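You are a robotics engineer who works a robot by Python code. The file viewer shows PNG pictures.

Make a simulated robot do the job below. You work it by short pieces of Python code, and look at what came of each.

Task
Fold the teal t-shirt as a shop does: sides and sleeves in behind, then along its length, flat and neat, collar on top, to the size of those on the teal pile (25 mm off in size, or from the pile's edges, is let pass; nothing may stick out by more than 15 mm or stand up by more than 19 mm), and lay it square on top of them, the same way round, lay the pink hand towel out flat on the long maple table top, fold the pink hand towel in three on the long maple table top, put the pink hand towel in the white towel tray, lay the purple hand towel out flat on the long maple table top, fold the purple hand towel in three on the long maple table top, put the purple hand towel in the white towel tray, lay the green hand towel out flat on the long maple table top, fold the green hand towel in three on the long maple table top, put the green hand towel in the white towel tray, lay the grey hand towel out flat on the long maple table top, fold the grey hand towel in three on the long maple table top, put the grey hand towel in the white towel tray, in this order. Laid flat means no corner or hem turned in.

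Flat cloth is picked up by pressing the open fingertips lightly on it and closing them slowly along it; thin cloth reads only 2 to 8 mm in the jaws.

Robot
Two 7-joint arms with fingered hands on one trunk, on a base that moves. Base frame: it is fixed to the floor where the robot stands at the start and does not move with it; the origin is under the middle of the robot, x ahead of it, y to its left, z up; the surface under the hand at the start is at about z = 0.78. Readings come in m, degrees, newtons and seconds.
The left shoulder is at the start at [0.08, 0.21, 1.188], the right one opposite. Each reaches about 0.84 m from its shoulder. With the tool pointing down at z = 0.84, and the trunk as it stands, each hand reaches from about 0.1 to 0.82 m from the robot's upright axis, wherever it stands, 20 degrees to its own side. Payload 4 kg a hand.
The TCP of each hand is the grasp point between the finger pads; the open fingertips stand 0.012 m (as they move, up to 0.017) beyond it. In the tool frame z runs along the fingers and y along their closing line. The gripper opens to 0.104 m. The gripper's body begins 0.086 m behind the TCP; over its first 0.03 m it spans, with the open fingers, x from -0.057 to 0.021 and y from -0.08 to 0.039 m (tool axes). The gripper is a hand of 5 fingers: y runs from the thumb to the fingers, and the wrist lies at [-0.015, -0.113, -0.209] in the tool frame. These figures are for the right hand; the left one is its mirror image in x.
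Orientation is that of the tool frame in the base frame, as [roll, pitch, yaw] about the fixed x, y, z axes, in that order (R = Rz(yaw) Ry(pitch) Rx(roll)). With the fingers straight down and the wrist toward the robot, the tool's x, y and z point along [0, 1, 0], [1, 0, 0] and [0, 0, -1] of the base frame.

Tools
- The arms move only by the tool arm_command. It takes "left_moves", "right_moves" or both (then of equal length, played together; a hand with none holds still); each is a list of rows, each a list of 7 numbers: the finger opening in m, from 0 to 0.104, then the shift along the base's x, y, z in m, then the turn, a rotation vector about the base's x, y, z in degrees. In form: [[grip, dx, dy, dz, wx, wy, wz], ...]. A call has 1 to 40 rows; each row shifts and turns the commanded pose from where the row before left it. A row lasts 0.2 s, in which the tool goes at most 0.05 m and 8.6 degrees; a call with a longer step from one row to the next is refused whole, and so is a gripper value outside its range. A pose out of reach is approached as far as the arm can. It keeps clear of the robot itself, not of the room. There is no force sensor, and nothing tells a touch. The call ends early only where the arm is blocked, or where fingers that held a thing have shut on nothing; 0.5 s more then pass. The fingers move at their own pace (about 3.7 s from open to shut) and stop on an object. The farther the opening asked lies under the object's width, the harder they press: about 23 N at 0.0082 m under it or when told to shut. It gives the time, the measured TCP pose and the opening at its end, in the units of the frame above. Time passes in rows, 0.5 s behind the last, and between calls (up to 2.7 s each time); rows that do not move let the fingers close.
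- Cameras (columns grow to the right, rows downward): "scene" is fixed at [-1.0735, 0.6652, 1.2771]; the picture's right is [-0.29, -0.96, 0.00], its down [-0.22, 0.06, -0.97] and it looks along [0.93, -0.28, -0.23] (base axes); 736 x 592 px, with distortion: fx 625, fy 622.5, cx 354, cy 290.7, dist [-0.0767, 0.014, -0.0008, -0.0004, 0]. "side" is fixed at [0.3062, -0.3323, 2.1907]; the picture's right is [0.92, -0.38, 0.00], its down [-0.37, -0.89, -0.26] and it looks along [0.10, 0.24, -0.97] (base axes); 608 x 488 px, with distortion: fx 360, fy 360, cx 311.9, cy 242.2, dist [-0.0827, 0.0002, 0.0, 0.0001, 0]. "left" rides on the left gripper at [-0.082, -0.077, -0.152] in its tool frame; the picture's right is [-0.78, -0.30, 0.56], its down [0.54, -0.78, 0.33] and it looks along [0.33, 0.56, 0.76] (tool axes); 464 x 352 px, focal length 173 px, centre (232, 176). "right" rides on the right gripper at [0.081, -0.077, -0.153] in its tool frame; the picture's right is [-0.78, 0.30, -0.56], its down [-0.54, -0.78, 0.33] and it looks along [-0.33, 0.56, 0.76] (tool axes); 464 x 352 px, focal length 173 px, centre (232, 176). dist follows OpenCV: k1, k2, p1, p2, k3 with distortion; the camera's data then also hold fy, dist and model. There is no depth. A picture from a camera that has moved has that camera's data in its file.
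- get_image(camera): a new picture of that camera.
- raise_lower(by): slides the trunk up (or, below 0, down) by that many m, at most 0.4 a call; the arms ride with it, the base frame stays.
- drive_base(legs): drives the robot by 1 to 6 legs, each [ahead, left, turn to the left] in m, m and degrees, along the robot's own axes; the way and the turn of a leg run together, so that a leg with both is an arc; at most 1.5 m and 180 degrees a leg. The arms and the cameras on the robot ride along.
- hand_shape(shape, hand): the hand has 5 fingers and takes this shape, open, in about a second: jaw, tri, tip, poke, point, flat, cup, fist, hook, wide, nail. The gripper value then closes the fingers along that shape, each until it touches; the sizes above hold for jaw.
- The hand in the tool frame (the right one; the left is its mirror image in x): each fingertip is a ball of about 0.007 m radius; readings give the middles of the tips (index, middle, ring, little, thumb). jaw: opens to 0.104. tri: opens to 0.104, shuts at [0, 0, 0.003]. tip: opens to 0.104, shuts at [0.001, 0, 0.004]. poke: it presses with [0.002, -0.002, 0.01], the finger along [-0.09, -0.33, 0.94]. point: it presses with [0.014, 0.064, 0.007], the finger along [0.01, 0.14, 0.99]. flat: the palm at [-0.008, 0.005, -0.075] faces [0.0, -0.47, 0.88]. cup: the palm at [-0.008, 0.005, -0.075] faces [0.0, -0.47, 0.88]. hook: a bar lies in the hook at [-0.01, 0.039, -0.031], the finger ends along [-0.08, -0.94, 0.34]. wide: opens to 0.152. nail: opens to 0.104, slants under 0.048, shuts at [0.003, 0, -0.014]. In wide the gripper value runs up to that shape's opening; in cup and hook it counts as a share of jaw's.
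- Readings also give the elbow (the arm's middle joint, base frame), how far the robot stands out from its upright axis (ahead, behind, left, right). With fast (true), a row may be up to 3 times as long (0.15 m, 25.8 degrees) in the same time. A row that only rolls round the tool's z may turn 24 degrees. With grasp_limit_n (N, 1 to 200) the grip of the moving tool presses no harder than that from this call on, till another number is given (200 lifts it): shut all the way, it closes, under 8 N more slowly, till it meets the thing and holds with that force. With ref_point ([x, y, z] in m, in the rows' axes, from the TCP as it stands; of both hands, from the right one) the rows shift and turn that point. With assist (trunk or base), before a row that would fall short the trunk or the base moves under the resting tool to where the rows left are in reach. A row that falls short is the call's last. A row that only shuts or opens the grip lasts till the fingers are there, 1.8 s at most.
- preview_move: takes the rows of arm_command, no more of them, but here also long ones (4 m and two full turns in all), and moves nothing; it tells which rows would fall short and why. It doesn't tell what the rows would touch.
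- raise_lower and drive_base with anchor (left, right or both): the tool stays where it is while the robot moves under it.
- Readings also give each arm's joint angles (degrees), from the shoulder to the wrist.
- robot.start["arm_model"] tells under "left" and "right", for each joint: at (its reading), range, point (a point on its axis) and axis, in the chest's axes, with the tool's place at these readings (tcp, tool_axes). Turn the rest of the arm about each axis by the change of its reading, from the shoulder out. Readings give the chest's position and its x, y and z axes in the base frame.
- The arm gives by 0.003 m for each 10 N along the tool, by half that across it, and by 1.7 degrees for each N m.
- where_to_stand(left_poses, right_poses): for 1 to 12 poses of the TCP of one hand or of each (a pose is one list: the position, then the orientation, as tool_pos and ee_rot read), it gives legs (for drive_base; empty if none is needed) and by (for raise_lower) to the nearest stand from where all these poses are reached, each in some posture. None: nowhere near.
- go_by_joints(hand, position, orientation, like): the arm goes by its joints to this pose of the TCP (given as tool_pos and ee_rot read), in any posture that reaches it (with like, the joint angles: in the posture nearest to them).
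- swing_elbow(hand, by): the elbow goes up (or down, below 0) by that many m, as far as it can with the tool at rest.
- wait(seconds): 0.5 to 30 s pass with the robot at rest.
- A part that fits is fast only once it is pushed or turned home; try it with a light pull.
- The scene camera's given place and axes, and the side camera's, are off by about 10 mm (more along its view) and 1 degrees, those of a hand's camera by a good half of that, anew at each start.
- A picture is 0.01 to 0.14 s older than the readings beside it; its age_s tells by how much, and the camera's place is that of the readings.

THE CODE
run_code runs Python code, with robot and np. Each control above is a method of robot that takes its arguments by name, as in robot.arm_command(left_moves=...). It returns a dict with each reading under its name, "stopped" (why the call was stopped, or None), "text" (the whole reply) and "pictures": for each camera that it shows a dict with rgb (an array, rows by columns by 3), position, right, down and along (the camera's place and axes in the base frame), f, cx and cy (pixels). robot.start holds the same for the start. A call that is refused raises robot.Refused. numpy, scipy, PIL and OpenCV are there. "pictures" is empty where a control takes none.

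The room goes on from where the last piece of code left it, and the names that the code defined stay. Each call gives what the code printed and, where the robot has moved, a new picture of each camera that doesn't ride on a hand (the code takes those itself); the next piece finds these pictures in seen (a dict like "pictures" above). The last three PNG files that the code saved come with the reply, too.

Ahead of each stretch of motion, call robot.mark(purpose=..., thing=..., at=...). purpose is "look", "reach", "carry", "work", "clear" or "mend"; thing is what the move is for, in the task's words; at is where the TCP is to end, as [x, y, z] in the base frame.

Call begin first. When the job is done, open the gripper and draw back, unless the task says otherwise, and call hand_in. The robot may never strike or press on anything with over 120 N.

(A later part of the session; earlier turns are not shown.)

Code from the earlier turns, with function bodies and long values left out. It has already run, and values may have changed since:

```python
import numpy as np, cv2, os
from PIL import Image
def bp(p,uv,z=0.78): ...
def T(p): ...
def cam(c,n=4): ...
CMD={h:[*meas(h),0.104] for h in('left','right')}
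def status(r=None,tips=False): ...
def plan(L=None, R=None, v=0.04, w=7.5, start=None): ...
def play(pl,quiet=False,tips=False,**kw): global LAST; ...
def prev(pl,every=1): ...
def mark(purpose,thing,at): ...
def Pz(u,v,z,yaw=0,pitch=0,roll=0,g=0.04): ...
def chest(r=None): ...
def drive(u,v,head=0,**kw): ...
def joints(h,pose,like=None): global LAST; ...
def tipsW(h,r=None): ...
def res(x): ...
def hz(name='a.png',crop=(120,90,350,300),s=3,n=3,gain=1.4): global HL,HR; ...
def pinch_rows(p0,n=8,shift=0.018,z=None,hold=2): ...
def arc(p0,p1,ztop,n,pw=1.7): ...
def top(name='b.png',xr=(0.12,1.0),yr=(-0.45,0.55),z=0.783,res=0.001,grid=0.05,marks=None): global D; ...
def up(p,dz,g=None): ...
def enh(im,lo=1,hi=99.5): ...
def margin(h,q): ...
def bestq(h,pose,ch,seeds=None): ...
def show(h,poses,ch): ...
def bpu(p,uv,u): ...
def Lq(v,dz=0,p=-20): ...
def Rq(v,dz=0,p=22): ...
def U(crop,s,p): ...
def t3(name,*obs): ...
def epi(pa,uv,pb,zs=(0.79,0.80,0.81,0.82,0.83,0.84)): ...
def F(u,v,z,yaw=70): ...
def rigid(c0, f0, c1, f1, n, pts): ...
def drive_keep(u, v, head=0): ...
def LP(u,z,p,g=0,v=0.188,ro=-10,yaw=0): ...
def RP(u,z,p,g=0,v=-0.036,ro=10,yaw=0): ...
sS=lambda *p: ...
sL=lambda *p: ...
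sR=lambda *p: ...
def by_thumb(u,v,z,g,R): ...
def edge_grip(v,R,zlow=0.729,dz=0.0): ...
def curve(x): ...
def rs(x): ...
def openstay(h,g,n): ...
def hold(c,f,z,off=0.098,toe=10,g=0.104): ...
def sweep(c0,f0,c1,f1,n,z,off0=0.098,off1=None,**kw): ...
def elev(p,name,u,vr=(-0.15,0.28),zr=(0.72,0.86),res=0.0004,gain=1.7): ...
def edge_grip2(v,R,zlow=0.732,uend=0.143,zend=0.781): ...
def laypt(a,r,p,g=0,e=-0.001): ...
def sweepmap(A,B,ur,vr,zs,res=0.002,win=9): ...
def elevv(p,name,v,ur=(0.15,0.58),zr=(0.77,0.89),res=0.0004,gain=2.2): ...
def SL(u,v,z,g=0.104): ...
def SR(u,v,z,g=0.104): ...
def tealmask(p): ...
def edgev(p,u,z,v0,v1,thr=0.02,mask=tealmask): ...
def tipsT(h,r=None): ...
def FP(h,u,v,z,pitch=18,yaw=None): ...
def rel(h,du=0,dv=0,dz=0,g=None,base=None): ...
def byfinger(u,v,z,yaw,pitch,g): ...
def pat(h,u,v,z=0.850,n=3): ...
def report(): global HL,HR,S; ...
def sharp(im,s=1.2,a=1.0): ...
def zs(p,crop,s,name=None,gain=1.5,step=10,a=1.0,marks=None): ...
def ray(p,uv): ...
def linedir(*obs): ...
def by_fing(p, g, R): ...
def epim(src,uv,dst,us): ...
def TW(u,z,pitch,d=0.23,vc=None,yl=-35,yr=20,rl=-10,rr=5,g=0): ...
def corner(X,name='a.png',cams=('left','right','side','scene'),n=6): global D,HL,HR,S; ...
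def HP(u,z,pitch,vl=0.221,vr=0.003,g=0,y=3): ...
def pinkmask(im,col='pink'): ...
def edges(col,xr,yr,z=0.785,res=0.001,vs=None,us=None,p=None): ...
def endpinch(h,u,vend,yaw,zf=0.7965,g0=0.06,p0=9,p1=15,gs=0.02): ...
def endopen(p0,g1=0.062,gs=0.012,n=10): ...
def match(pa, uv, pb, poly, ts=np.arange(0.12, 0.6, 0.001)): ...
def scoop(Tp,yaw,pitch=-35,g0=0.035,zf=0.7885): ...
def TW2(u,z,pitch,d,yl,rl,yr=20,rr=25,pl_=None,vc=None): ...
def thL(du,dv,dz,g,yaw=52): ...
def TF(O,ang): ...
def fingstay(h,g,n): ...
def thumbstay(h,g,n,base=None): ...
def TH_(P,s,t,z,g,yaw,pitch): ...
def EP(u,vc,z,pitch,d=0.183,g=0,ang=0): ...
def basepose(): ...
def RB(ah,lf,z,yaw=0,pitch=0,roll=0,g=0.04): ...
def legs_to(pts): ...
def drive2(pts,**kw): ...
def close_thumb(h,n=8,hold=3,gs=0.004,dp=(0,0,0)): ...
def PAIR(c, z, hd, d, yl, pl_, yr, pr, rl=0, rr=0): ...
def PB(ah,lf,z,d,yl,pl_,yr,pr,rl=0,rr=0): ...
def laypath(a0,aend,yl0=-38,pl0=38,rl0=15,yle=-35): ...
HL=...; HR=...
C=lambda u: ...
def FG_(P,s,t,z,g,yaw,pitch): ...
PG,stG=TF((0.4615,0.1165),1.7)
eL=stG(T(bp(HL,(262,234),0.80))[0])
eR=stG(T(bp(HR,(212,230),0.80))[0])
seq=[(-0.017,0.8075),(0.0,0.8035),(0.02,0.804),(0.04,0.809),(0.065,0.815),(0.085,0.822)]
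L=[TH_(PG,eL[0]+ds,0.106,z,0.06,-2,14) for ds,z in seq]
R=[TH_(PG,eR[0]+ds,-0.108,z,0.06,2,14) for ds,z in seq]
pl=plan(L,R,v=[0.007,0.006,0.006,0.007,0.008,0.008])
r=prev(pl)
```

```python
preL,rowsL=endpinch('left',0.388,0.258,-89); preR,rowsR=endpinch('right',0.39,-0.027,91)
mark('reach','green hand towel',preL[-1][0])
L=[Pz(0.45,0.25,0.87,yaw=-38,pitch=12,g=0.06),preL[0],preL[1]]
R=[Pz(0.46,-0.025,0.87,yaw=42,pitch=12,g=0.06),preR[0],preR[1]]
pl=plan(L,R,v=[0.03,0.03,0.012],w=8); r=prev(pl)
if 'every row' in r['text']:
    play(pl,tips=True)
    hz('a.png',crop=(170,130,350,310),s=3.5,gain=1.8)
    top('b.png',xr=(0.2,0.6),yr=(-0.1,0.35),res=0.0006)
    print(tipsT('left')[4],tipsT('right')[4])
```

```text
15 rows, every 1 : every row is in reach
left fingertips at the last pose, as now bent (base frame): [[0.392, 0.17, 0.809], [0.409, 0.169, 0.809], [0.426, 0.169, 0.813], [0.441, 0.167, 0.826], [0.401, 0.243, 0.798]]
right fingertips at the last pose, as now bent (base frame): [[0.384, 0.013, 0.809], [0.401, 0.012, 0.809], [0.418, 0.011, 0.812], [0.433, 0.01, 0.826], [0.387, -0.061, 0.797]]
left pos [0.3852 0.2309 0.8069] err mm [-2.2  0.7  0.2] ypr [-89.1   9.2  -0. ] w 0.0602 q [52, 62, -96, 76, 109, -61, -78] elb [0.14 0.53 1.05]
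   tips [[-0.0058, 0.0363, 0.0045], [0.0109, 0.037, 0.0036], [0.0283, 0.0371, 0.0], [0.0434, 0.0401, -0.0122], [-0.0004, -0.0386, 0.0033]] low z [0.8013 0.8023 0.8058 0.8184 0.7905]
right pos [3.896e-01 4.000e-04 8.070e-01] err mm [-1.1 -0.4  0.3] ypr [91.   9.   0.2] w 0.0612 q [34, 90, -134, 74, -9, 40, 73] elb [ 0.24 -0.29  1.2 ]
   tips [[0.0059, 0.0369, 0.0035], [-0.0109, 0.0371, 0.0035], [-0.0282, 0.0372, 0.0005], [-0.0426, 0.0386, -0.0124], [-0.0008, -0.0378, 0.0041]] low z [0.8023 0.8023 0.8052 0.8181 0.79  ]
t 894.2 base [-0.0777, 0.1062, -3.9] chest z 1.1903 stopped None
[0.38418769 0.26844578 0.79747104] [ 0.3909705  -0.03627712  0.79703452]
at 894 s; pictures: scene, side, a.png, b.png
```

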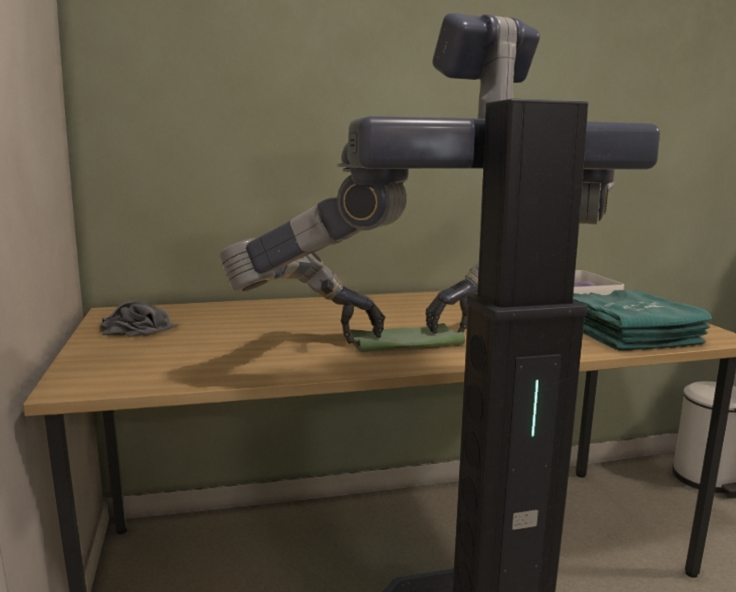

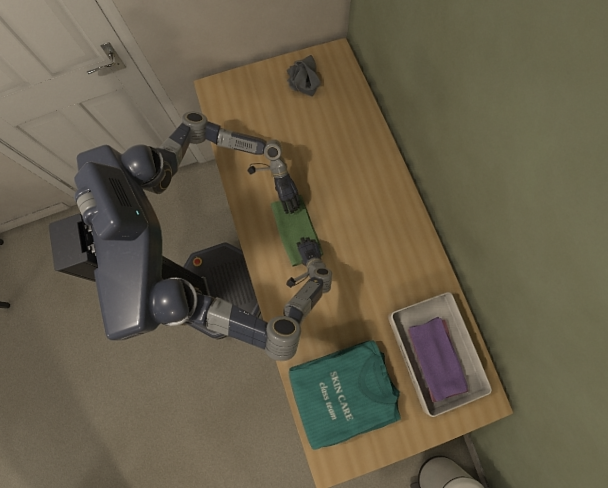

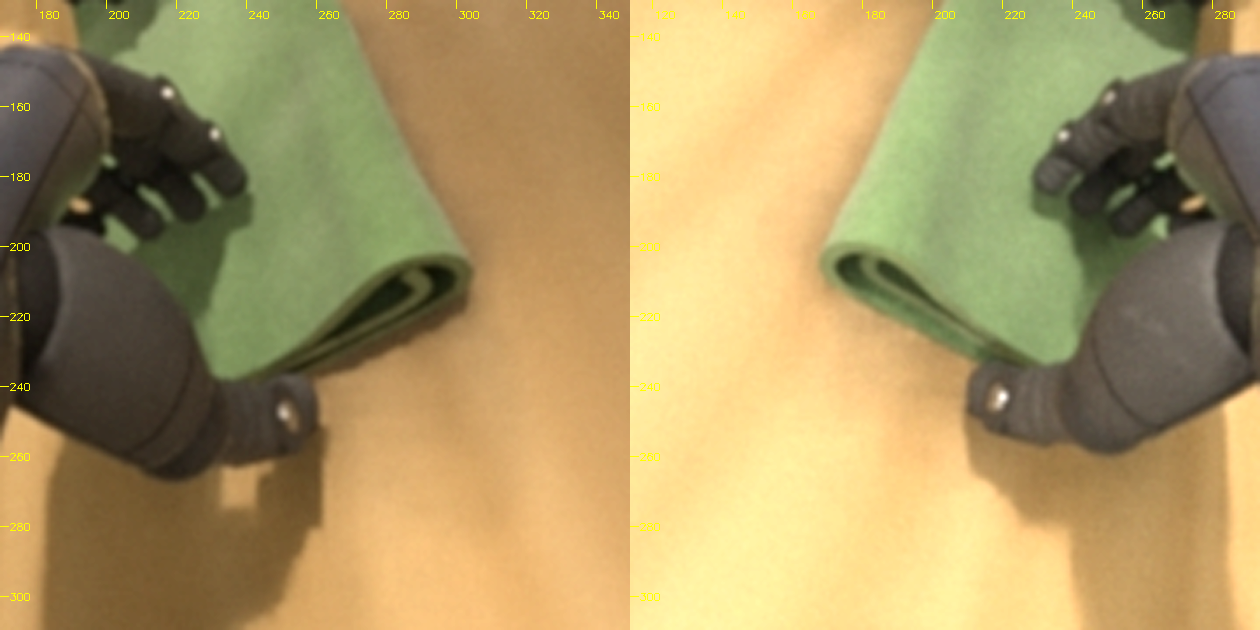

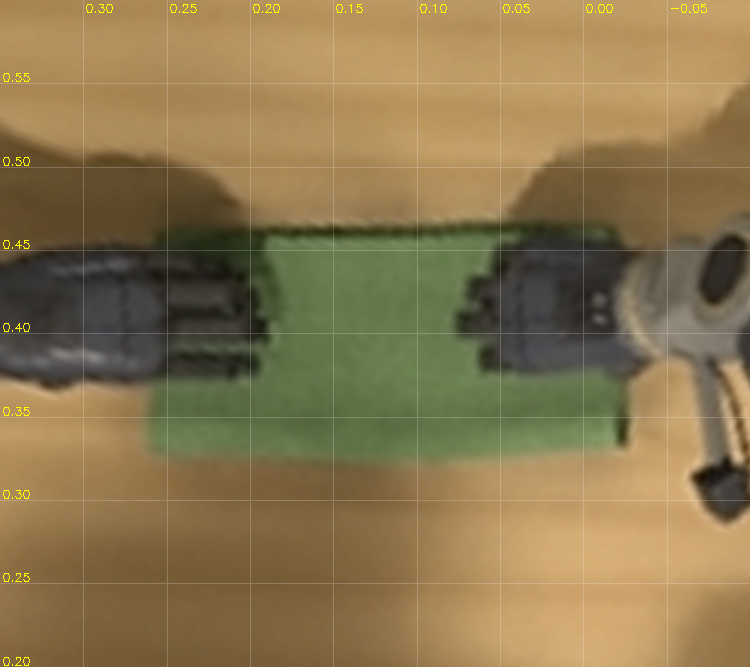

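```python
vL=T(bp(HL,(265,235),0.779))[0]; vR=T(bp(HR,(205,231),0.779))[0]; print(vL.round(3),vR.round(3))
preL,rowsL=endpinch('left',0.389,vL[1]+0.001,-89); preR,rowsR=endpinch('right',0.391,vR[1]-0.002,91)
play(plan([preL[2]]+rowsL,[preR[2]]+rowsR,v=0.007),tips=True)
hz('a.png',crop=(170,130,350,310),s=3.5,gain=1.8)
S=cam('scene',6); Image.fromarray(zs(S,(335,295,485,380),8,gain=1.6)).save('c.png')
```

```text
[0.376 0.258 0.779] [ 0.382 -0.025  0.779]
left pos [0.3868 0.2084 0.7983] err mm [-1.9  0.2  2.3] ypr [-89.   15.2   0.3] w 0.0098 q [51, 57, -94, 73, 113, -60, -83] elb [0.14 0.52 1.03]
   tips [[-0.0065, 0.0124, 0.004], [0.0108, 0.0117, 0.0025], [0.0281, 0.0093, 0.0008], [0.0431, 0.0087, -0.0122], [-0.0012, -0.0085, 0.0015]] low z [0.7907 0.792  0.7931 0.8056 0.7876]
right pos [0.3897 0.0242 0.7981] err mm [-1.7  0.2  2.1] ypr [91.1 15.3 -0.1] w 0.0123 q [34, 83, -130, 71, -8, 42, 68] elb [ 0.23 -0.29  1.17]
   tips [[0.0059, 0.0149, 0.004], [-0.0107, 0.0159, 0.0033], [-0.0275, 0.0108, 0.0014], [-0.0429, 0.0102, -0.0129], [0.0012, -0.0037, 0.0004]] low z [0.7912 0.7921 0.7926 0.8063 0.7897]
t 898.3 base [-0.0777, 0.1062, -3.9] chest z 1.1897 stopped None
at 898 s; pictures: scene, side, a.png, c.png
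```

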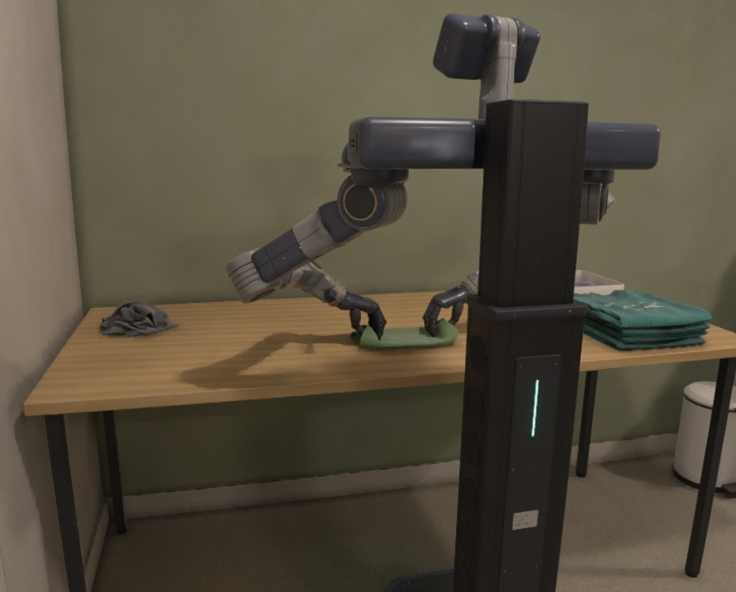

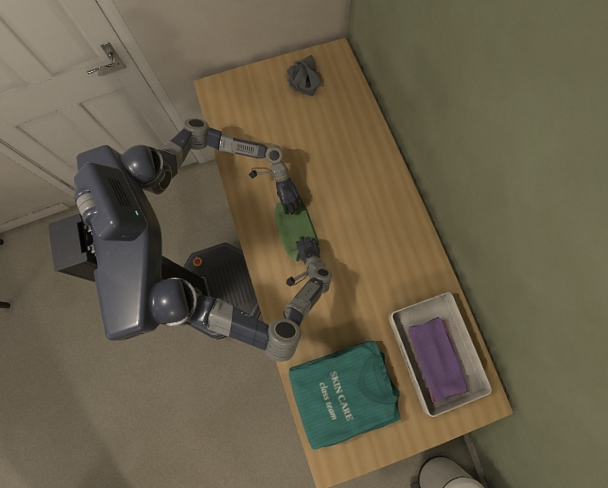

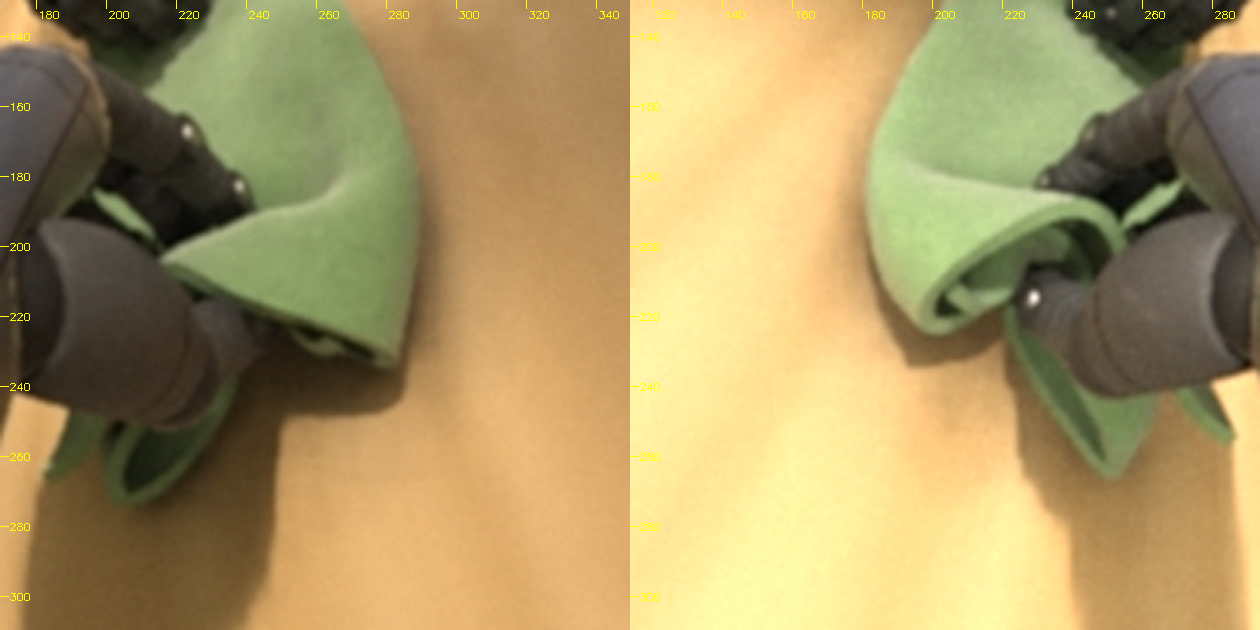

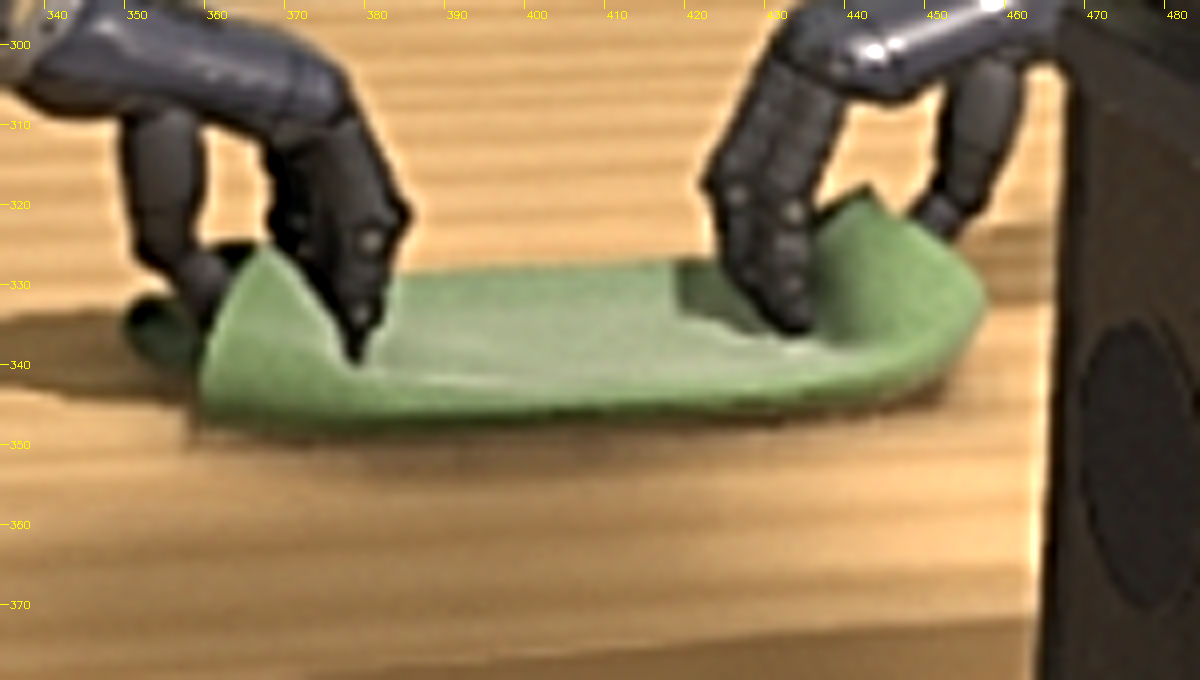

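```python
mark('carry','green hand towel',(0.73,-0.447,0.84))
W=[EP(0.39,0.116,0.82,14,0.185,ang=1),EP(0.398,0.11,0.87,10,0.187,ang=1),EP(0.44,0.08,0.935,7,0.189),EP(0.505,0.02,0.965,5,0.19)]
pl=plan([w[0] for w in W],[w[1] for w in W],v=[0.008,0.015,0.02,0.02]); r=prev(pl)
if 'every row' in r['text']:
    play(pl,tips=True)
    hz('a.png',crop=(170,110,370,310),s=3.3,gain=1.6)
    S=cam('scene',6); Image.fromarray(zs(S,(350,225,500,310),8,gain=1.6)).save('c.png')
```

```text
18 rows, every 1 : every row is in reach
left fingertips at the last pose, as now bent (base frame): [[0.501, 0.072, 0.963], [0.519, 0.071, 0.964], [0.536, 0.073, 0.966], [0.551, 0.074, 0.978], [0.509, 0.093, 0.964]]
right fingertips at the last pose, as now bent (base frame): [[0.493, -0.092, 0.963], [0.51, -0.093, 0.963], [0.527, -0.098, 0.966], [0.542, -0.1, 0.979], [0.497, -0.111, 0.965]]
left pos [0.5025 0.1128 0.9664] err mm [-2.5 -2.2  1.4] ypr [-90.3   5.1  -0.1] w 0.0042 q [18, 84, -83, 52, 117, -70, -64] elb [0.27 0.43 1.15]
   tips [[-0.0067, 0.0105, 0.0042], [0.0113, 0.009, 0.0046], [0.0278, 0.0059, 0.0003], [0.0428, 0.0049, -0.0118], [-0.0018, -0.01, 0.0023]] low z [0.9562 0.9556 0.9596 0.9715 0.9562]
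right pos [ 0.5045 -0.075   0.9655] err mm [-0.5  0.   0.5] ypr [90.1  5.5  0.1] w 0.0084 q [31, 102, -124, 49, -13, 72, 86] elb [ 0.24 -0.27  1.26]
   tips [[0.0058, 0.0146, 0.0052], [-0.0107, 0.0159, 0.0033], [-0.0276, 0.0078, 0.0009], [-0.0417, 0.009, -0.0139], [0.0007, -0.0046, 0.0011]] low z [0.9547 0.9567 0.9583 0.9731 0.957 ]
t 902.4 base [-0.0777, 0.1062, -3.9] chest z 1.1891 stopped None
at 902 s; pictures: scene, side, a.png, c.png
```

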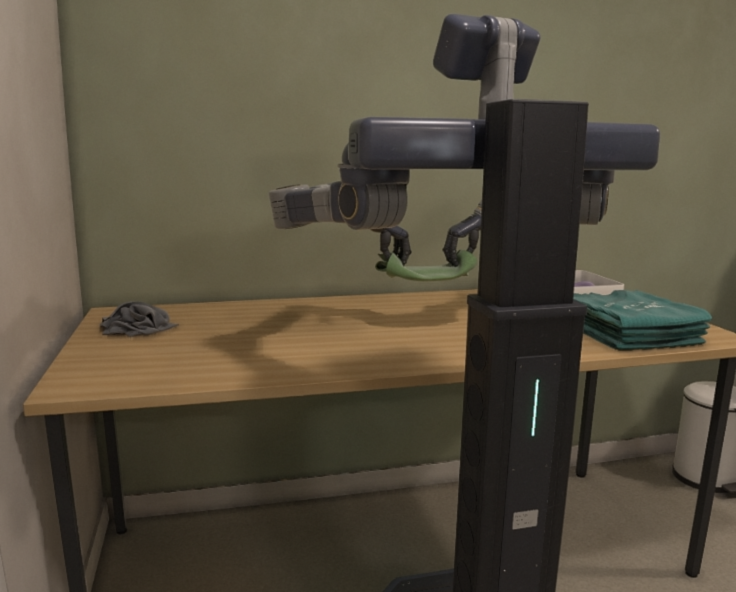

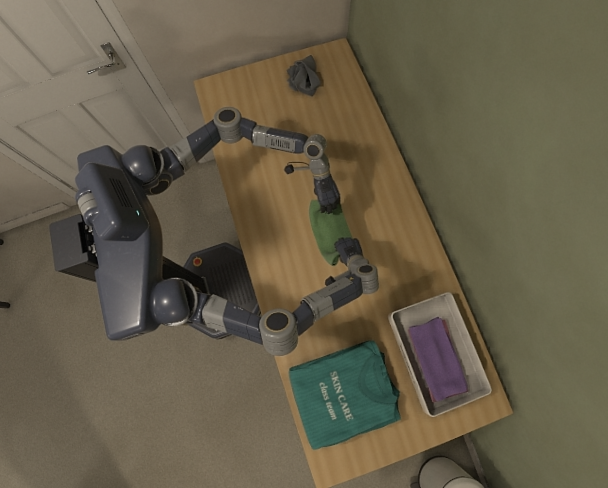

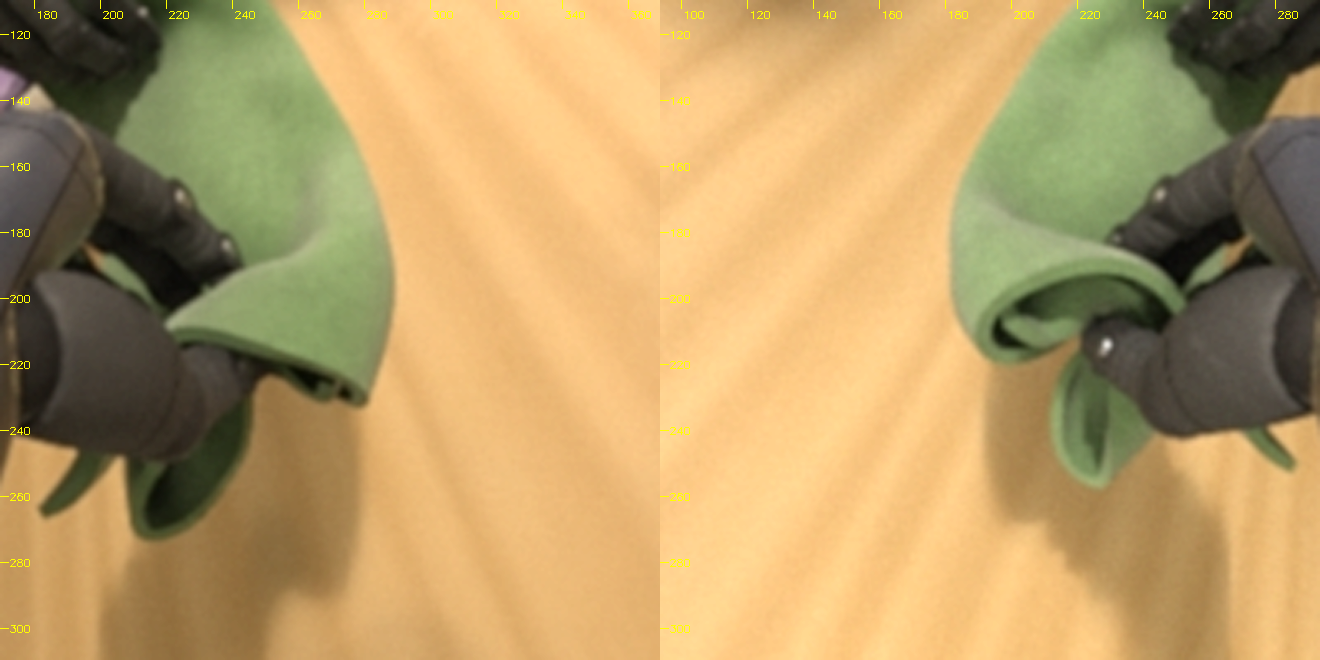

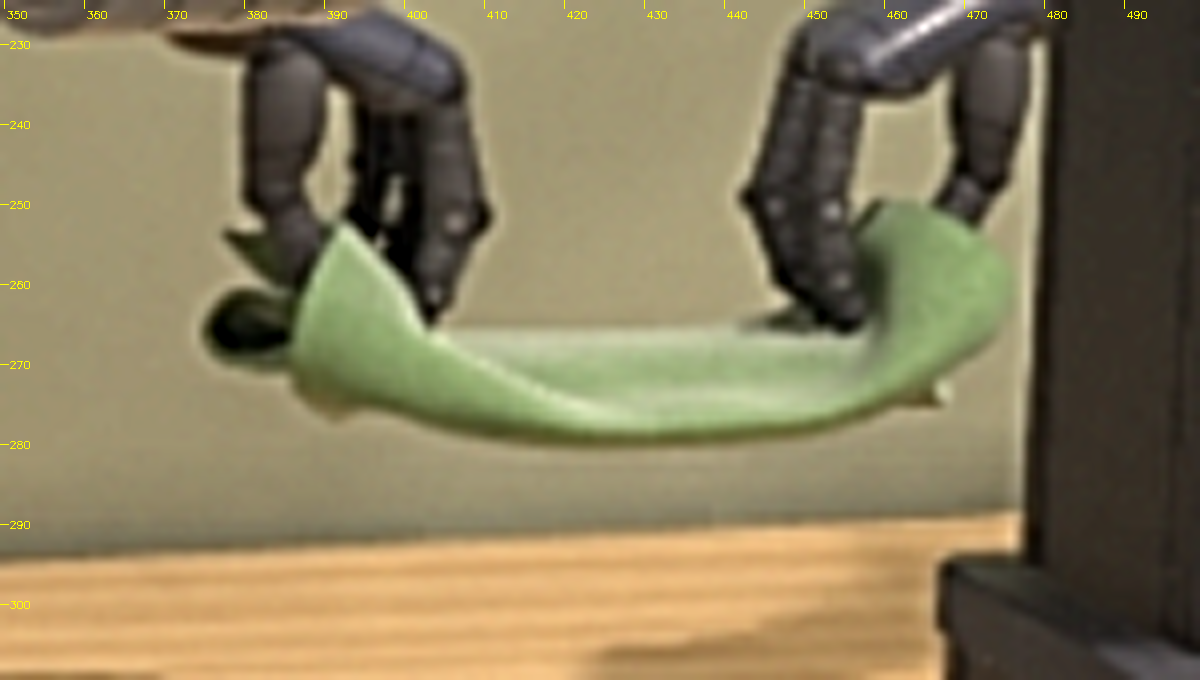

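```python
import inspect
print(basepose())
```

```text
(array([-0.08425032,  0.10108221]), np.float64(-0.28000000000000025))
at 902 s; pictures: none, as the robot has not moved
```

```python
top('a.png',xr=(0.1,1.0),yr=(-0.85,1.0),z=0.80,res=0.002)
S=cam('scene',3); Image.fromarray(np.asarray(S['rgb']).astype(np.uint8)).save('b.png')
hz('c.png',crop=(20,20,440,340),s=2)
status()
```

```text
left pos [0.5025 0.1128 0.9664] err mm [-2.5 -2.2  1.4] ypr [-90.3   5.1  -0.1] w 0.0042 q [18, 84, -83, 52, 117, -70, -64] elb [0.27 0.43 1.15]
right pos [ 0.5045 -0.075   0.9655] err mm [-0.5  0.   0.5] ypr [90.1  5.5  0.1] w 0.0084 q [31, 102, -124, 49, -13, 72, 86] elb [ 0.24 -0.27  1.26]
t 902.4 base [-0.0777, 0.1062, -3.9] chest z 1.1891 stopped None
at 902 s; pictures: a.png, b.png, c.png
```

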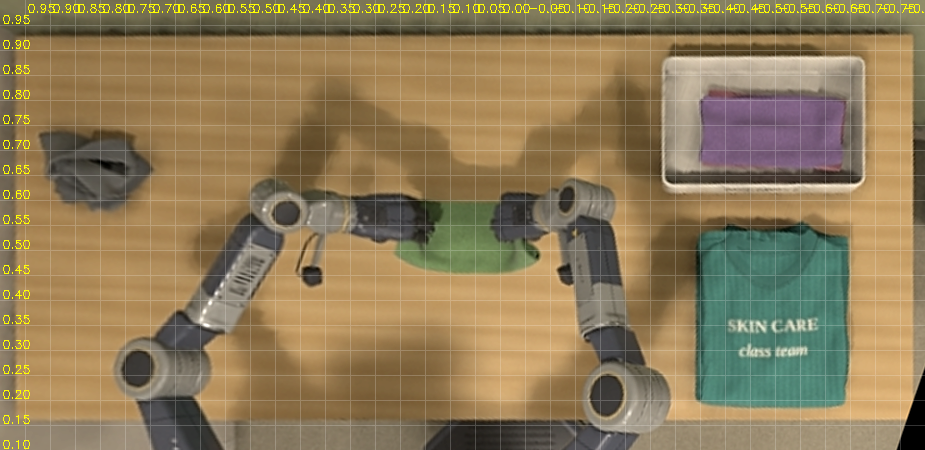

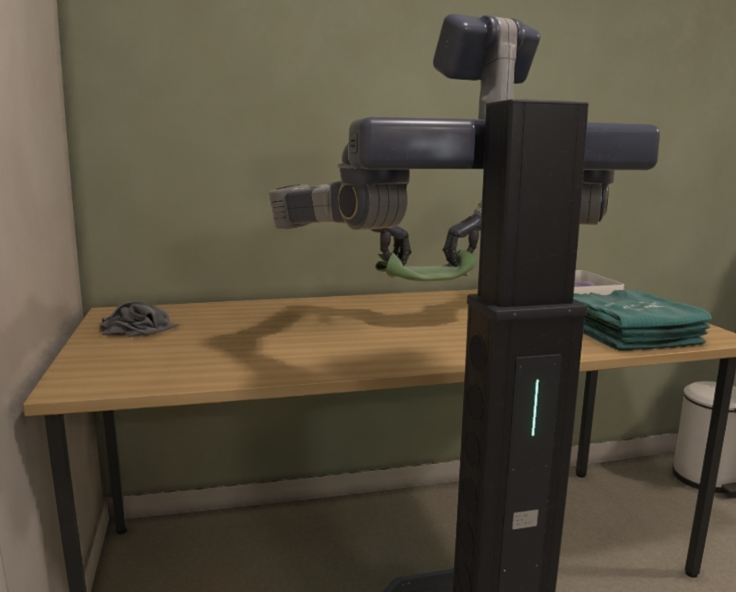

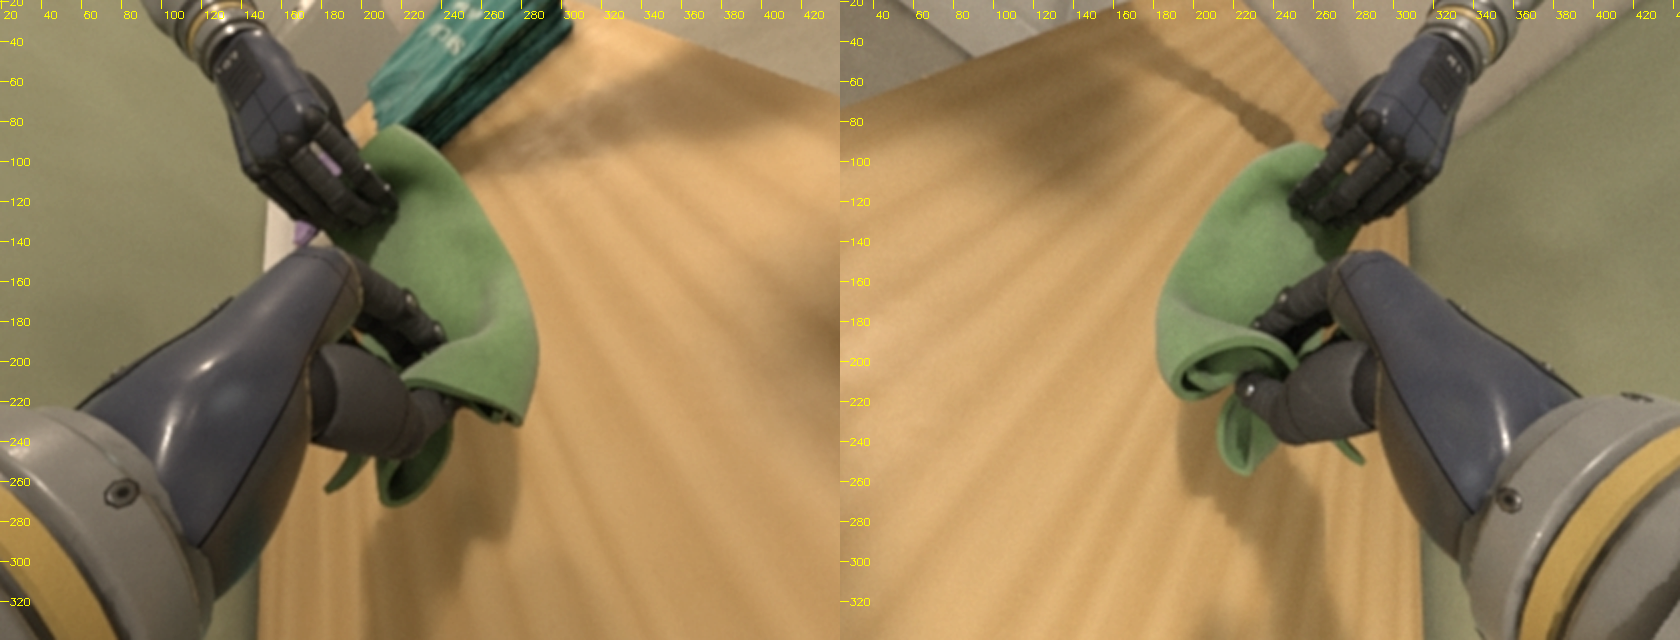

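```python
mark('carry','green hand towel',(0.732,-0.538,0.84))
r=drive(0.115,-0.452); status()
for h in CMD: CMD[h][2]=0
top('a.png',xr=(0.45,1.0),yr=(-0.85,-0.2),z=0.83,res=0.001)
hz('c.png',crop=(20,20,440,340),s=2)
```

```text
left pos [ 0.7033 -0.4491  0.9667] err mm [0. 0. 0.] ypr [-90.7   5.2   0.1] w 0.0042 q [18, 84, -83, 52, 117, -70, -64] elb [ 0.48 -0.14  1.15]
right pos [ 0.7034 -0.637   0.9664] err mm [0. 0. 0.] ypr [89.7  5.3 -0. ] w 0.008 q [31, 102, -124, 49, -13, 72, 86] elb [ 0.44 -0.83  1.26]
t 906.0 base [0.0846, -0.4648, -4.0] chest z 1.1892 stopped None
base T [ 0.114 -0.459  0.   ]
left pos [ 0.7033 -0.4491  0.9667] err mm [0. 0. 0.] ypr [-90.7   5.2   0.1] w 0.0042 q [18, 84, -83, 52, 117, -70, -64] elb [ 0.48 -0.14  1.15]
right pos [ 0.7034 -0.637   0.9664] err mm [0. 0. 0.] ypr [89.7  5.3 -0. ] w 0.008 q [31, 102, -124, 49, -13, 72, 86] elb [ 0.44 -0.83  1.26]
t 906.0 base [0.0846, -0.4648, -4.0] chest z 1.1892 stopped None
at 906 s; pictures: scene, side, a.png, c.png
```

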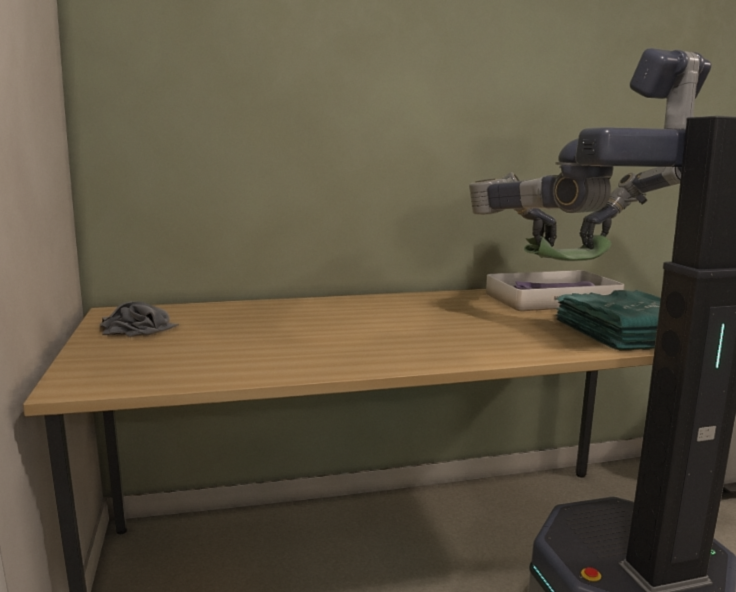

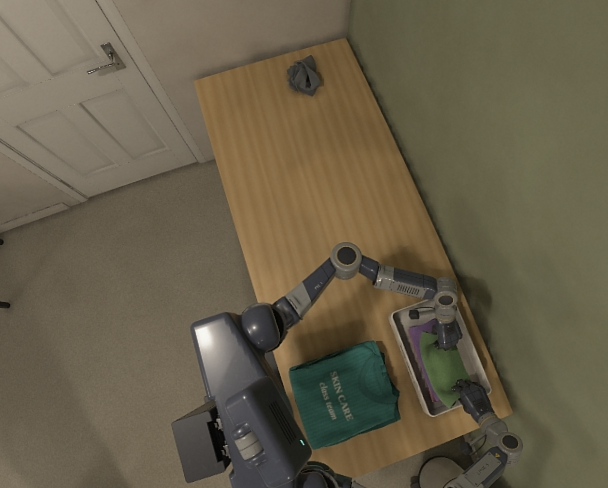

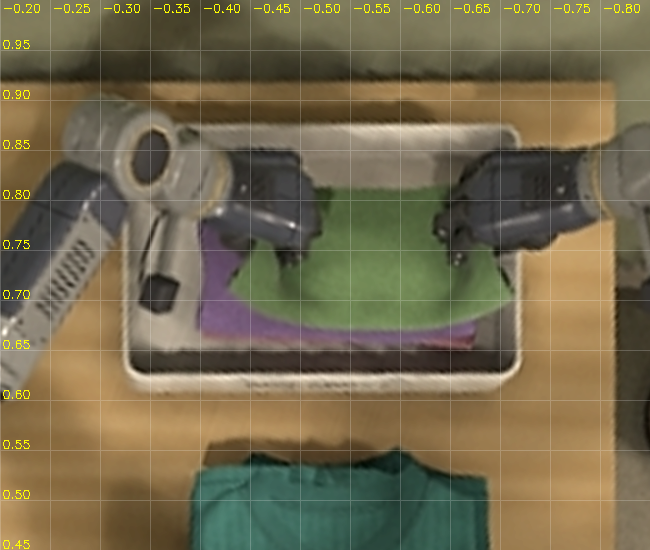

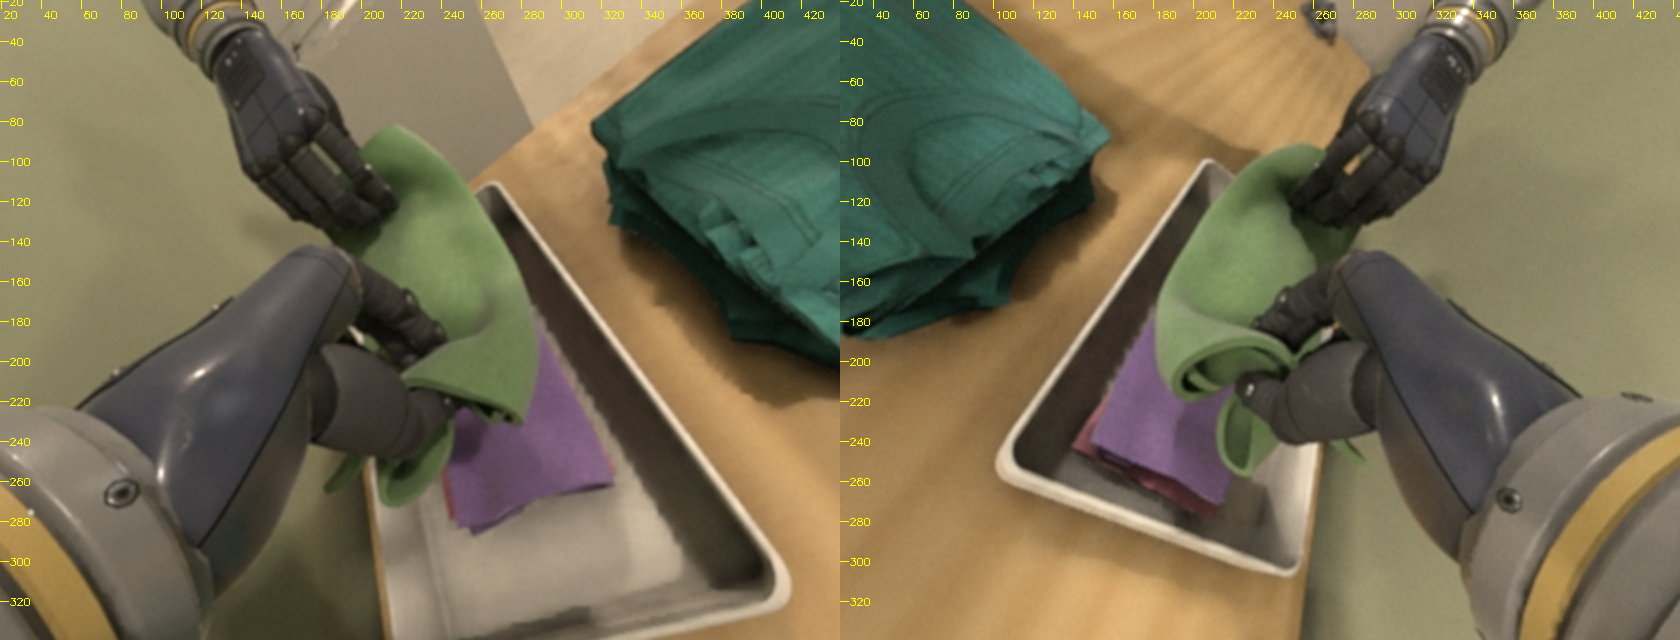

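```python
W=[EP(0.718,-0.538,0.92,6,0.19),EP(0.732,-0.537,0.872,8,0.188)]
pl=plan([w[0] for w in W],[w[1] for w in W],v=[0.02,0.015])
r=prev(pl)
if 'every row' in r['text']:
    play(pl)
    top('a.png',xr=(0.45,1.0),yr=(-0.85,-0.2),z=0.83,res=0.001)
    hz('c.png',crop=(100,60,400,340),s=3)
```

```text
7 rows, every 1 : every row is in reach
left fingertips at the last pose, as now bent (base frame): [[0.695, -0.5, 0.87], [0.713, -0.5, 0.87], [0.73, -0.497, 0.872], [0.744, -0.495, 0.885], [0.701, -0.479, 0.869]]
right fingertips at the last pose, as now bent (base frame): [[0.685, -0.662, 0.869], [0.702, -0.662, 0.87], [0.719, -0.67, 0.872], [0.733, -0.672, 0.886], [0.689, -0.681, 0.87]]
left pos [ 0.7322 -0.4452  0.8721] err mm [ 0.2 -2.2  0.1] ypr [-90.3   8.    0. ] w 0.0042 q [12, 74, -81, 35, 118, -68, -80] elb [ 0.48 -0.17  1.1 ]
right pos [ 0.7322 -0.6319  0.8708] err mm [ 0.2 -0.9 -1.2] ypr [89.8  8.   0.4] w 0.008 q [22, 85, -124, 28, -15, 75, 77] elb [ 0.46 -0.8   1.18]
t 907.8 base [0.0847, -0.4651, -4.0] chest z 1.1887 stopped None
at 908 s; pictures: scene, side, a.png, c.png
```

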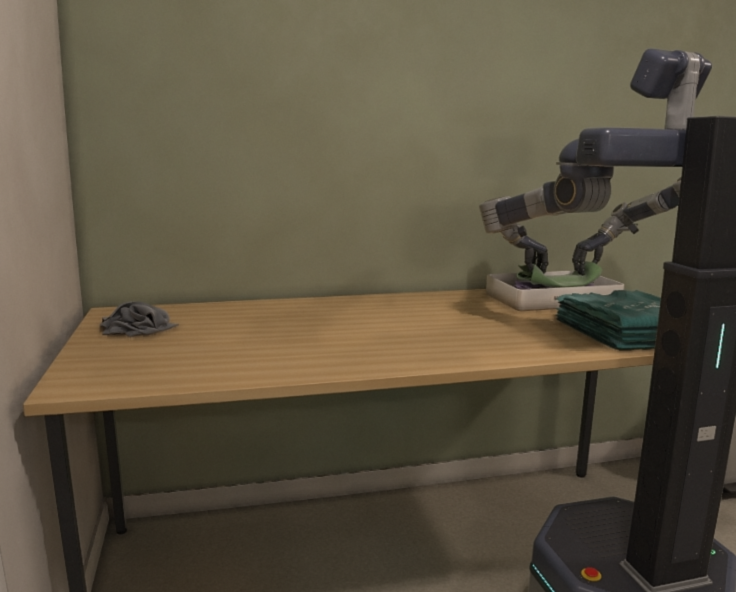

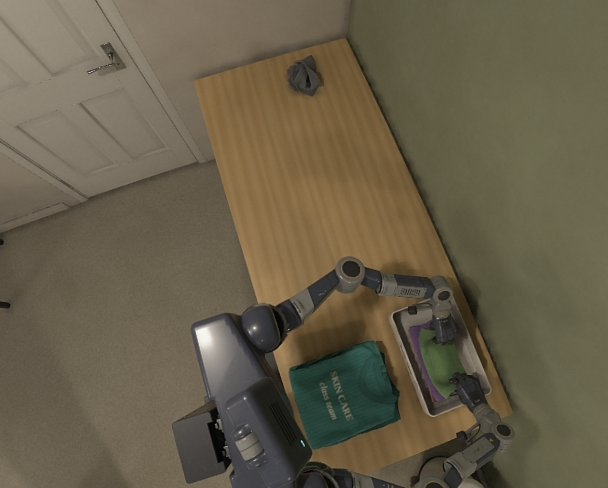

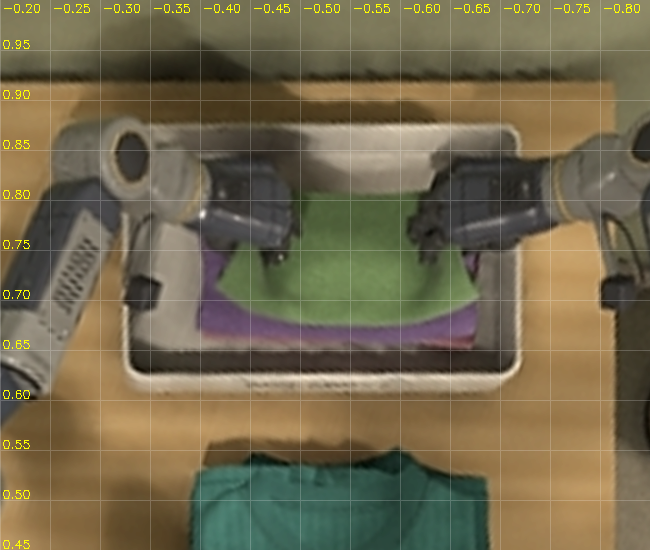

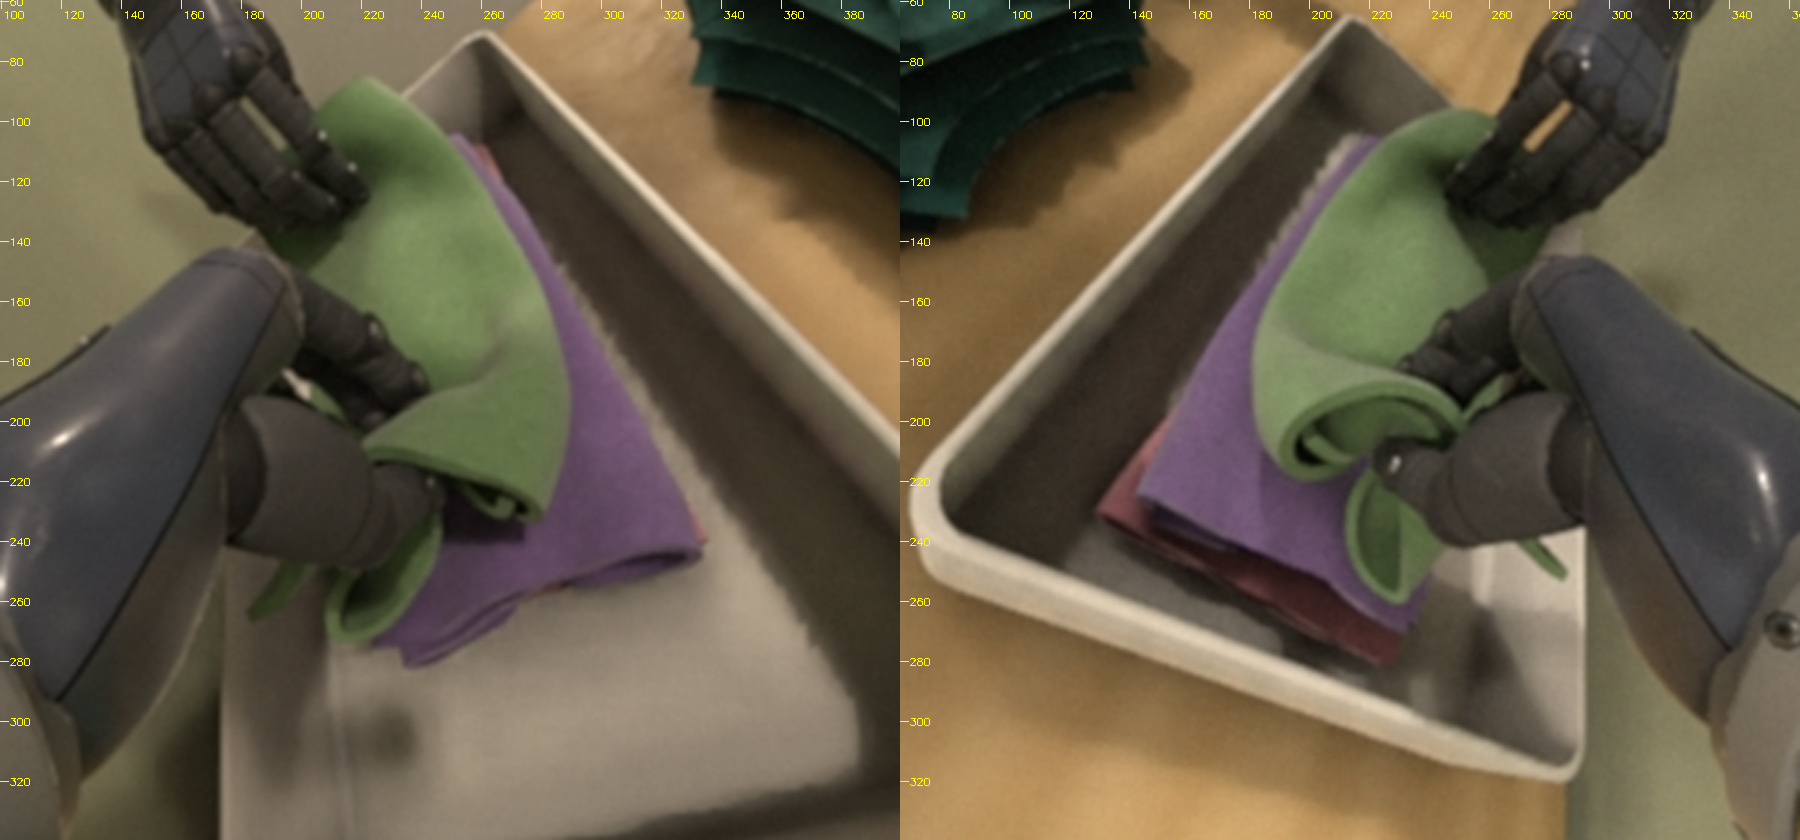

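```python
W=[EP(0.730,-0.538,0.854,8.5,0.187),EP(0.730,-0.538,0.839,9,0.184)]
pl=plan([w[0] for w in W],[w[1] for w in W],v=[0.01,0.008])
play(pl)
top('a.png',xr=(0.45,1.0),yr=(-0.85,-0.2),z=0.83,res=0.001)
hz('c.png',crop=(100,60,400,340),s=3)
```

```text
left pos [ 0.7307 -0.4477  0.8393] err mm [ 0.7 -1.7  0.3] ypr [-89.8   9.    0. ] w 0.0032 q [10, 70, -79, 31, 118, -67, -84] elb [ 0.47 -0.18  1.08]
right pos [ 0.73   -0.6311  0.8387] err mm [ 0.  -1.1 -0.3] ypr [89.8  9.1  0.2] w 0.008 q [21, 80, -123, 23, -15, 76, 74] elb [ 0.47 -0.79  1.15]
t 909.2 base [0.0847, -0.4651, -4.0] chest z 1.1888 stopped None
at 909 s; pictures: scene, side, a.png, c.png
```

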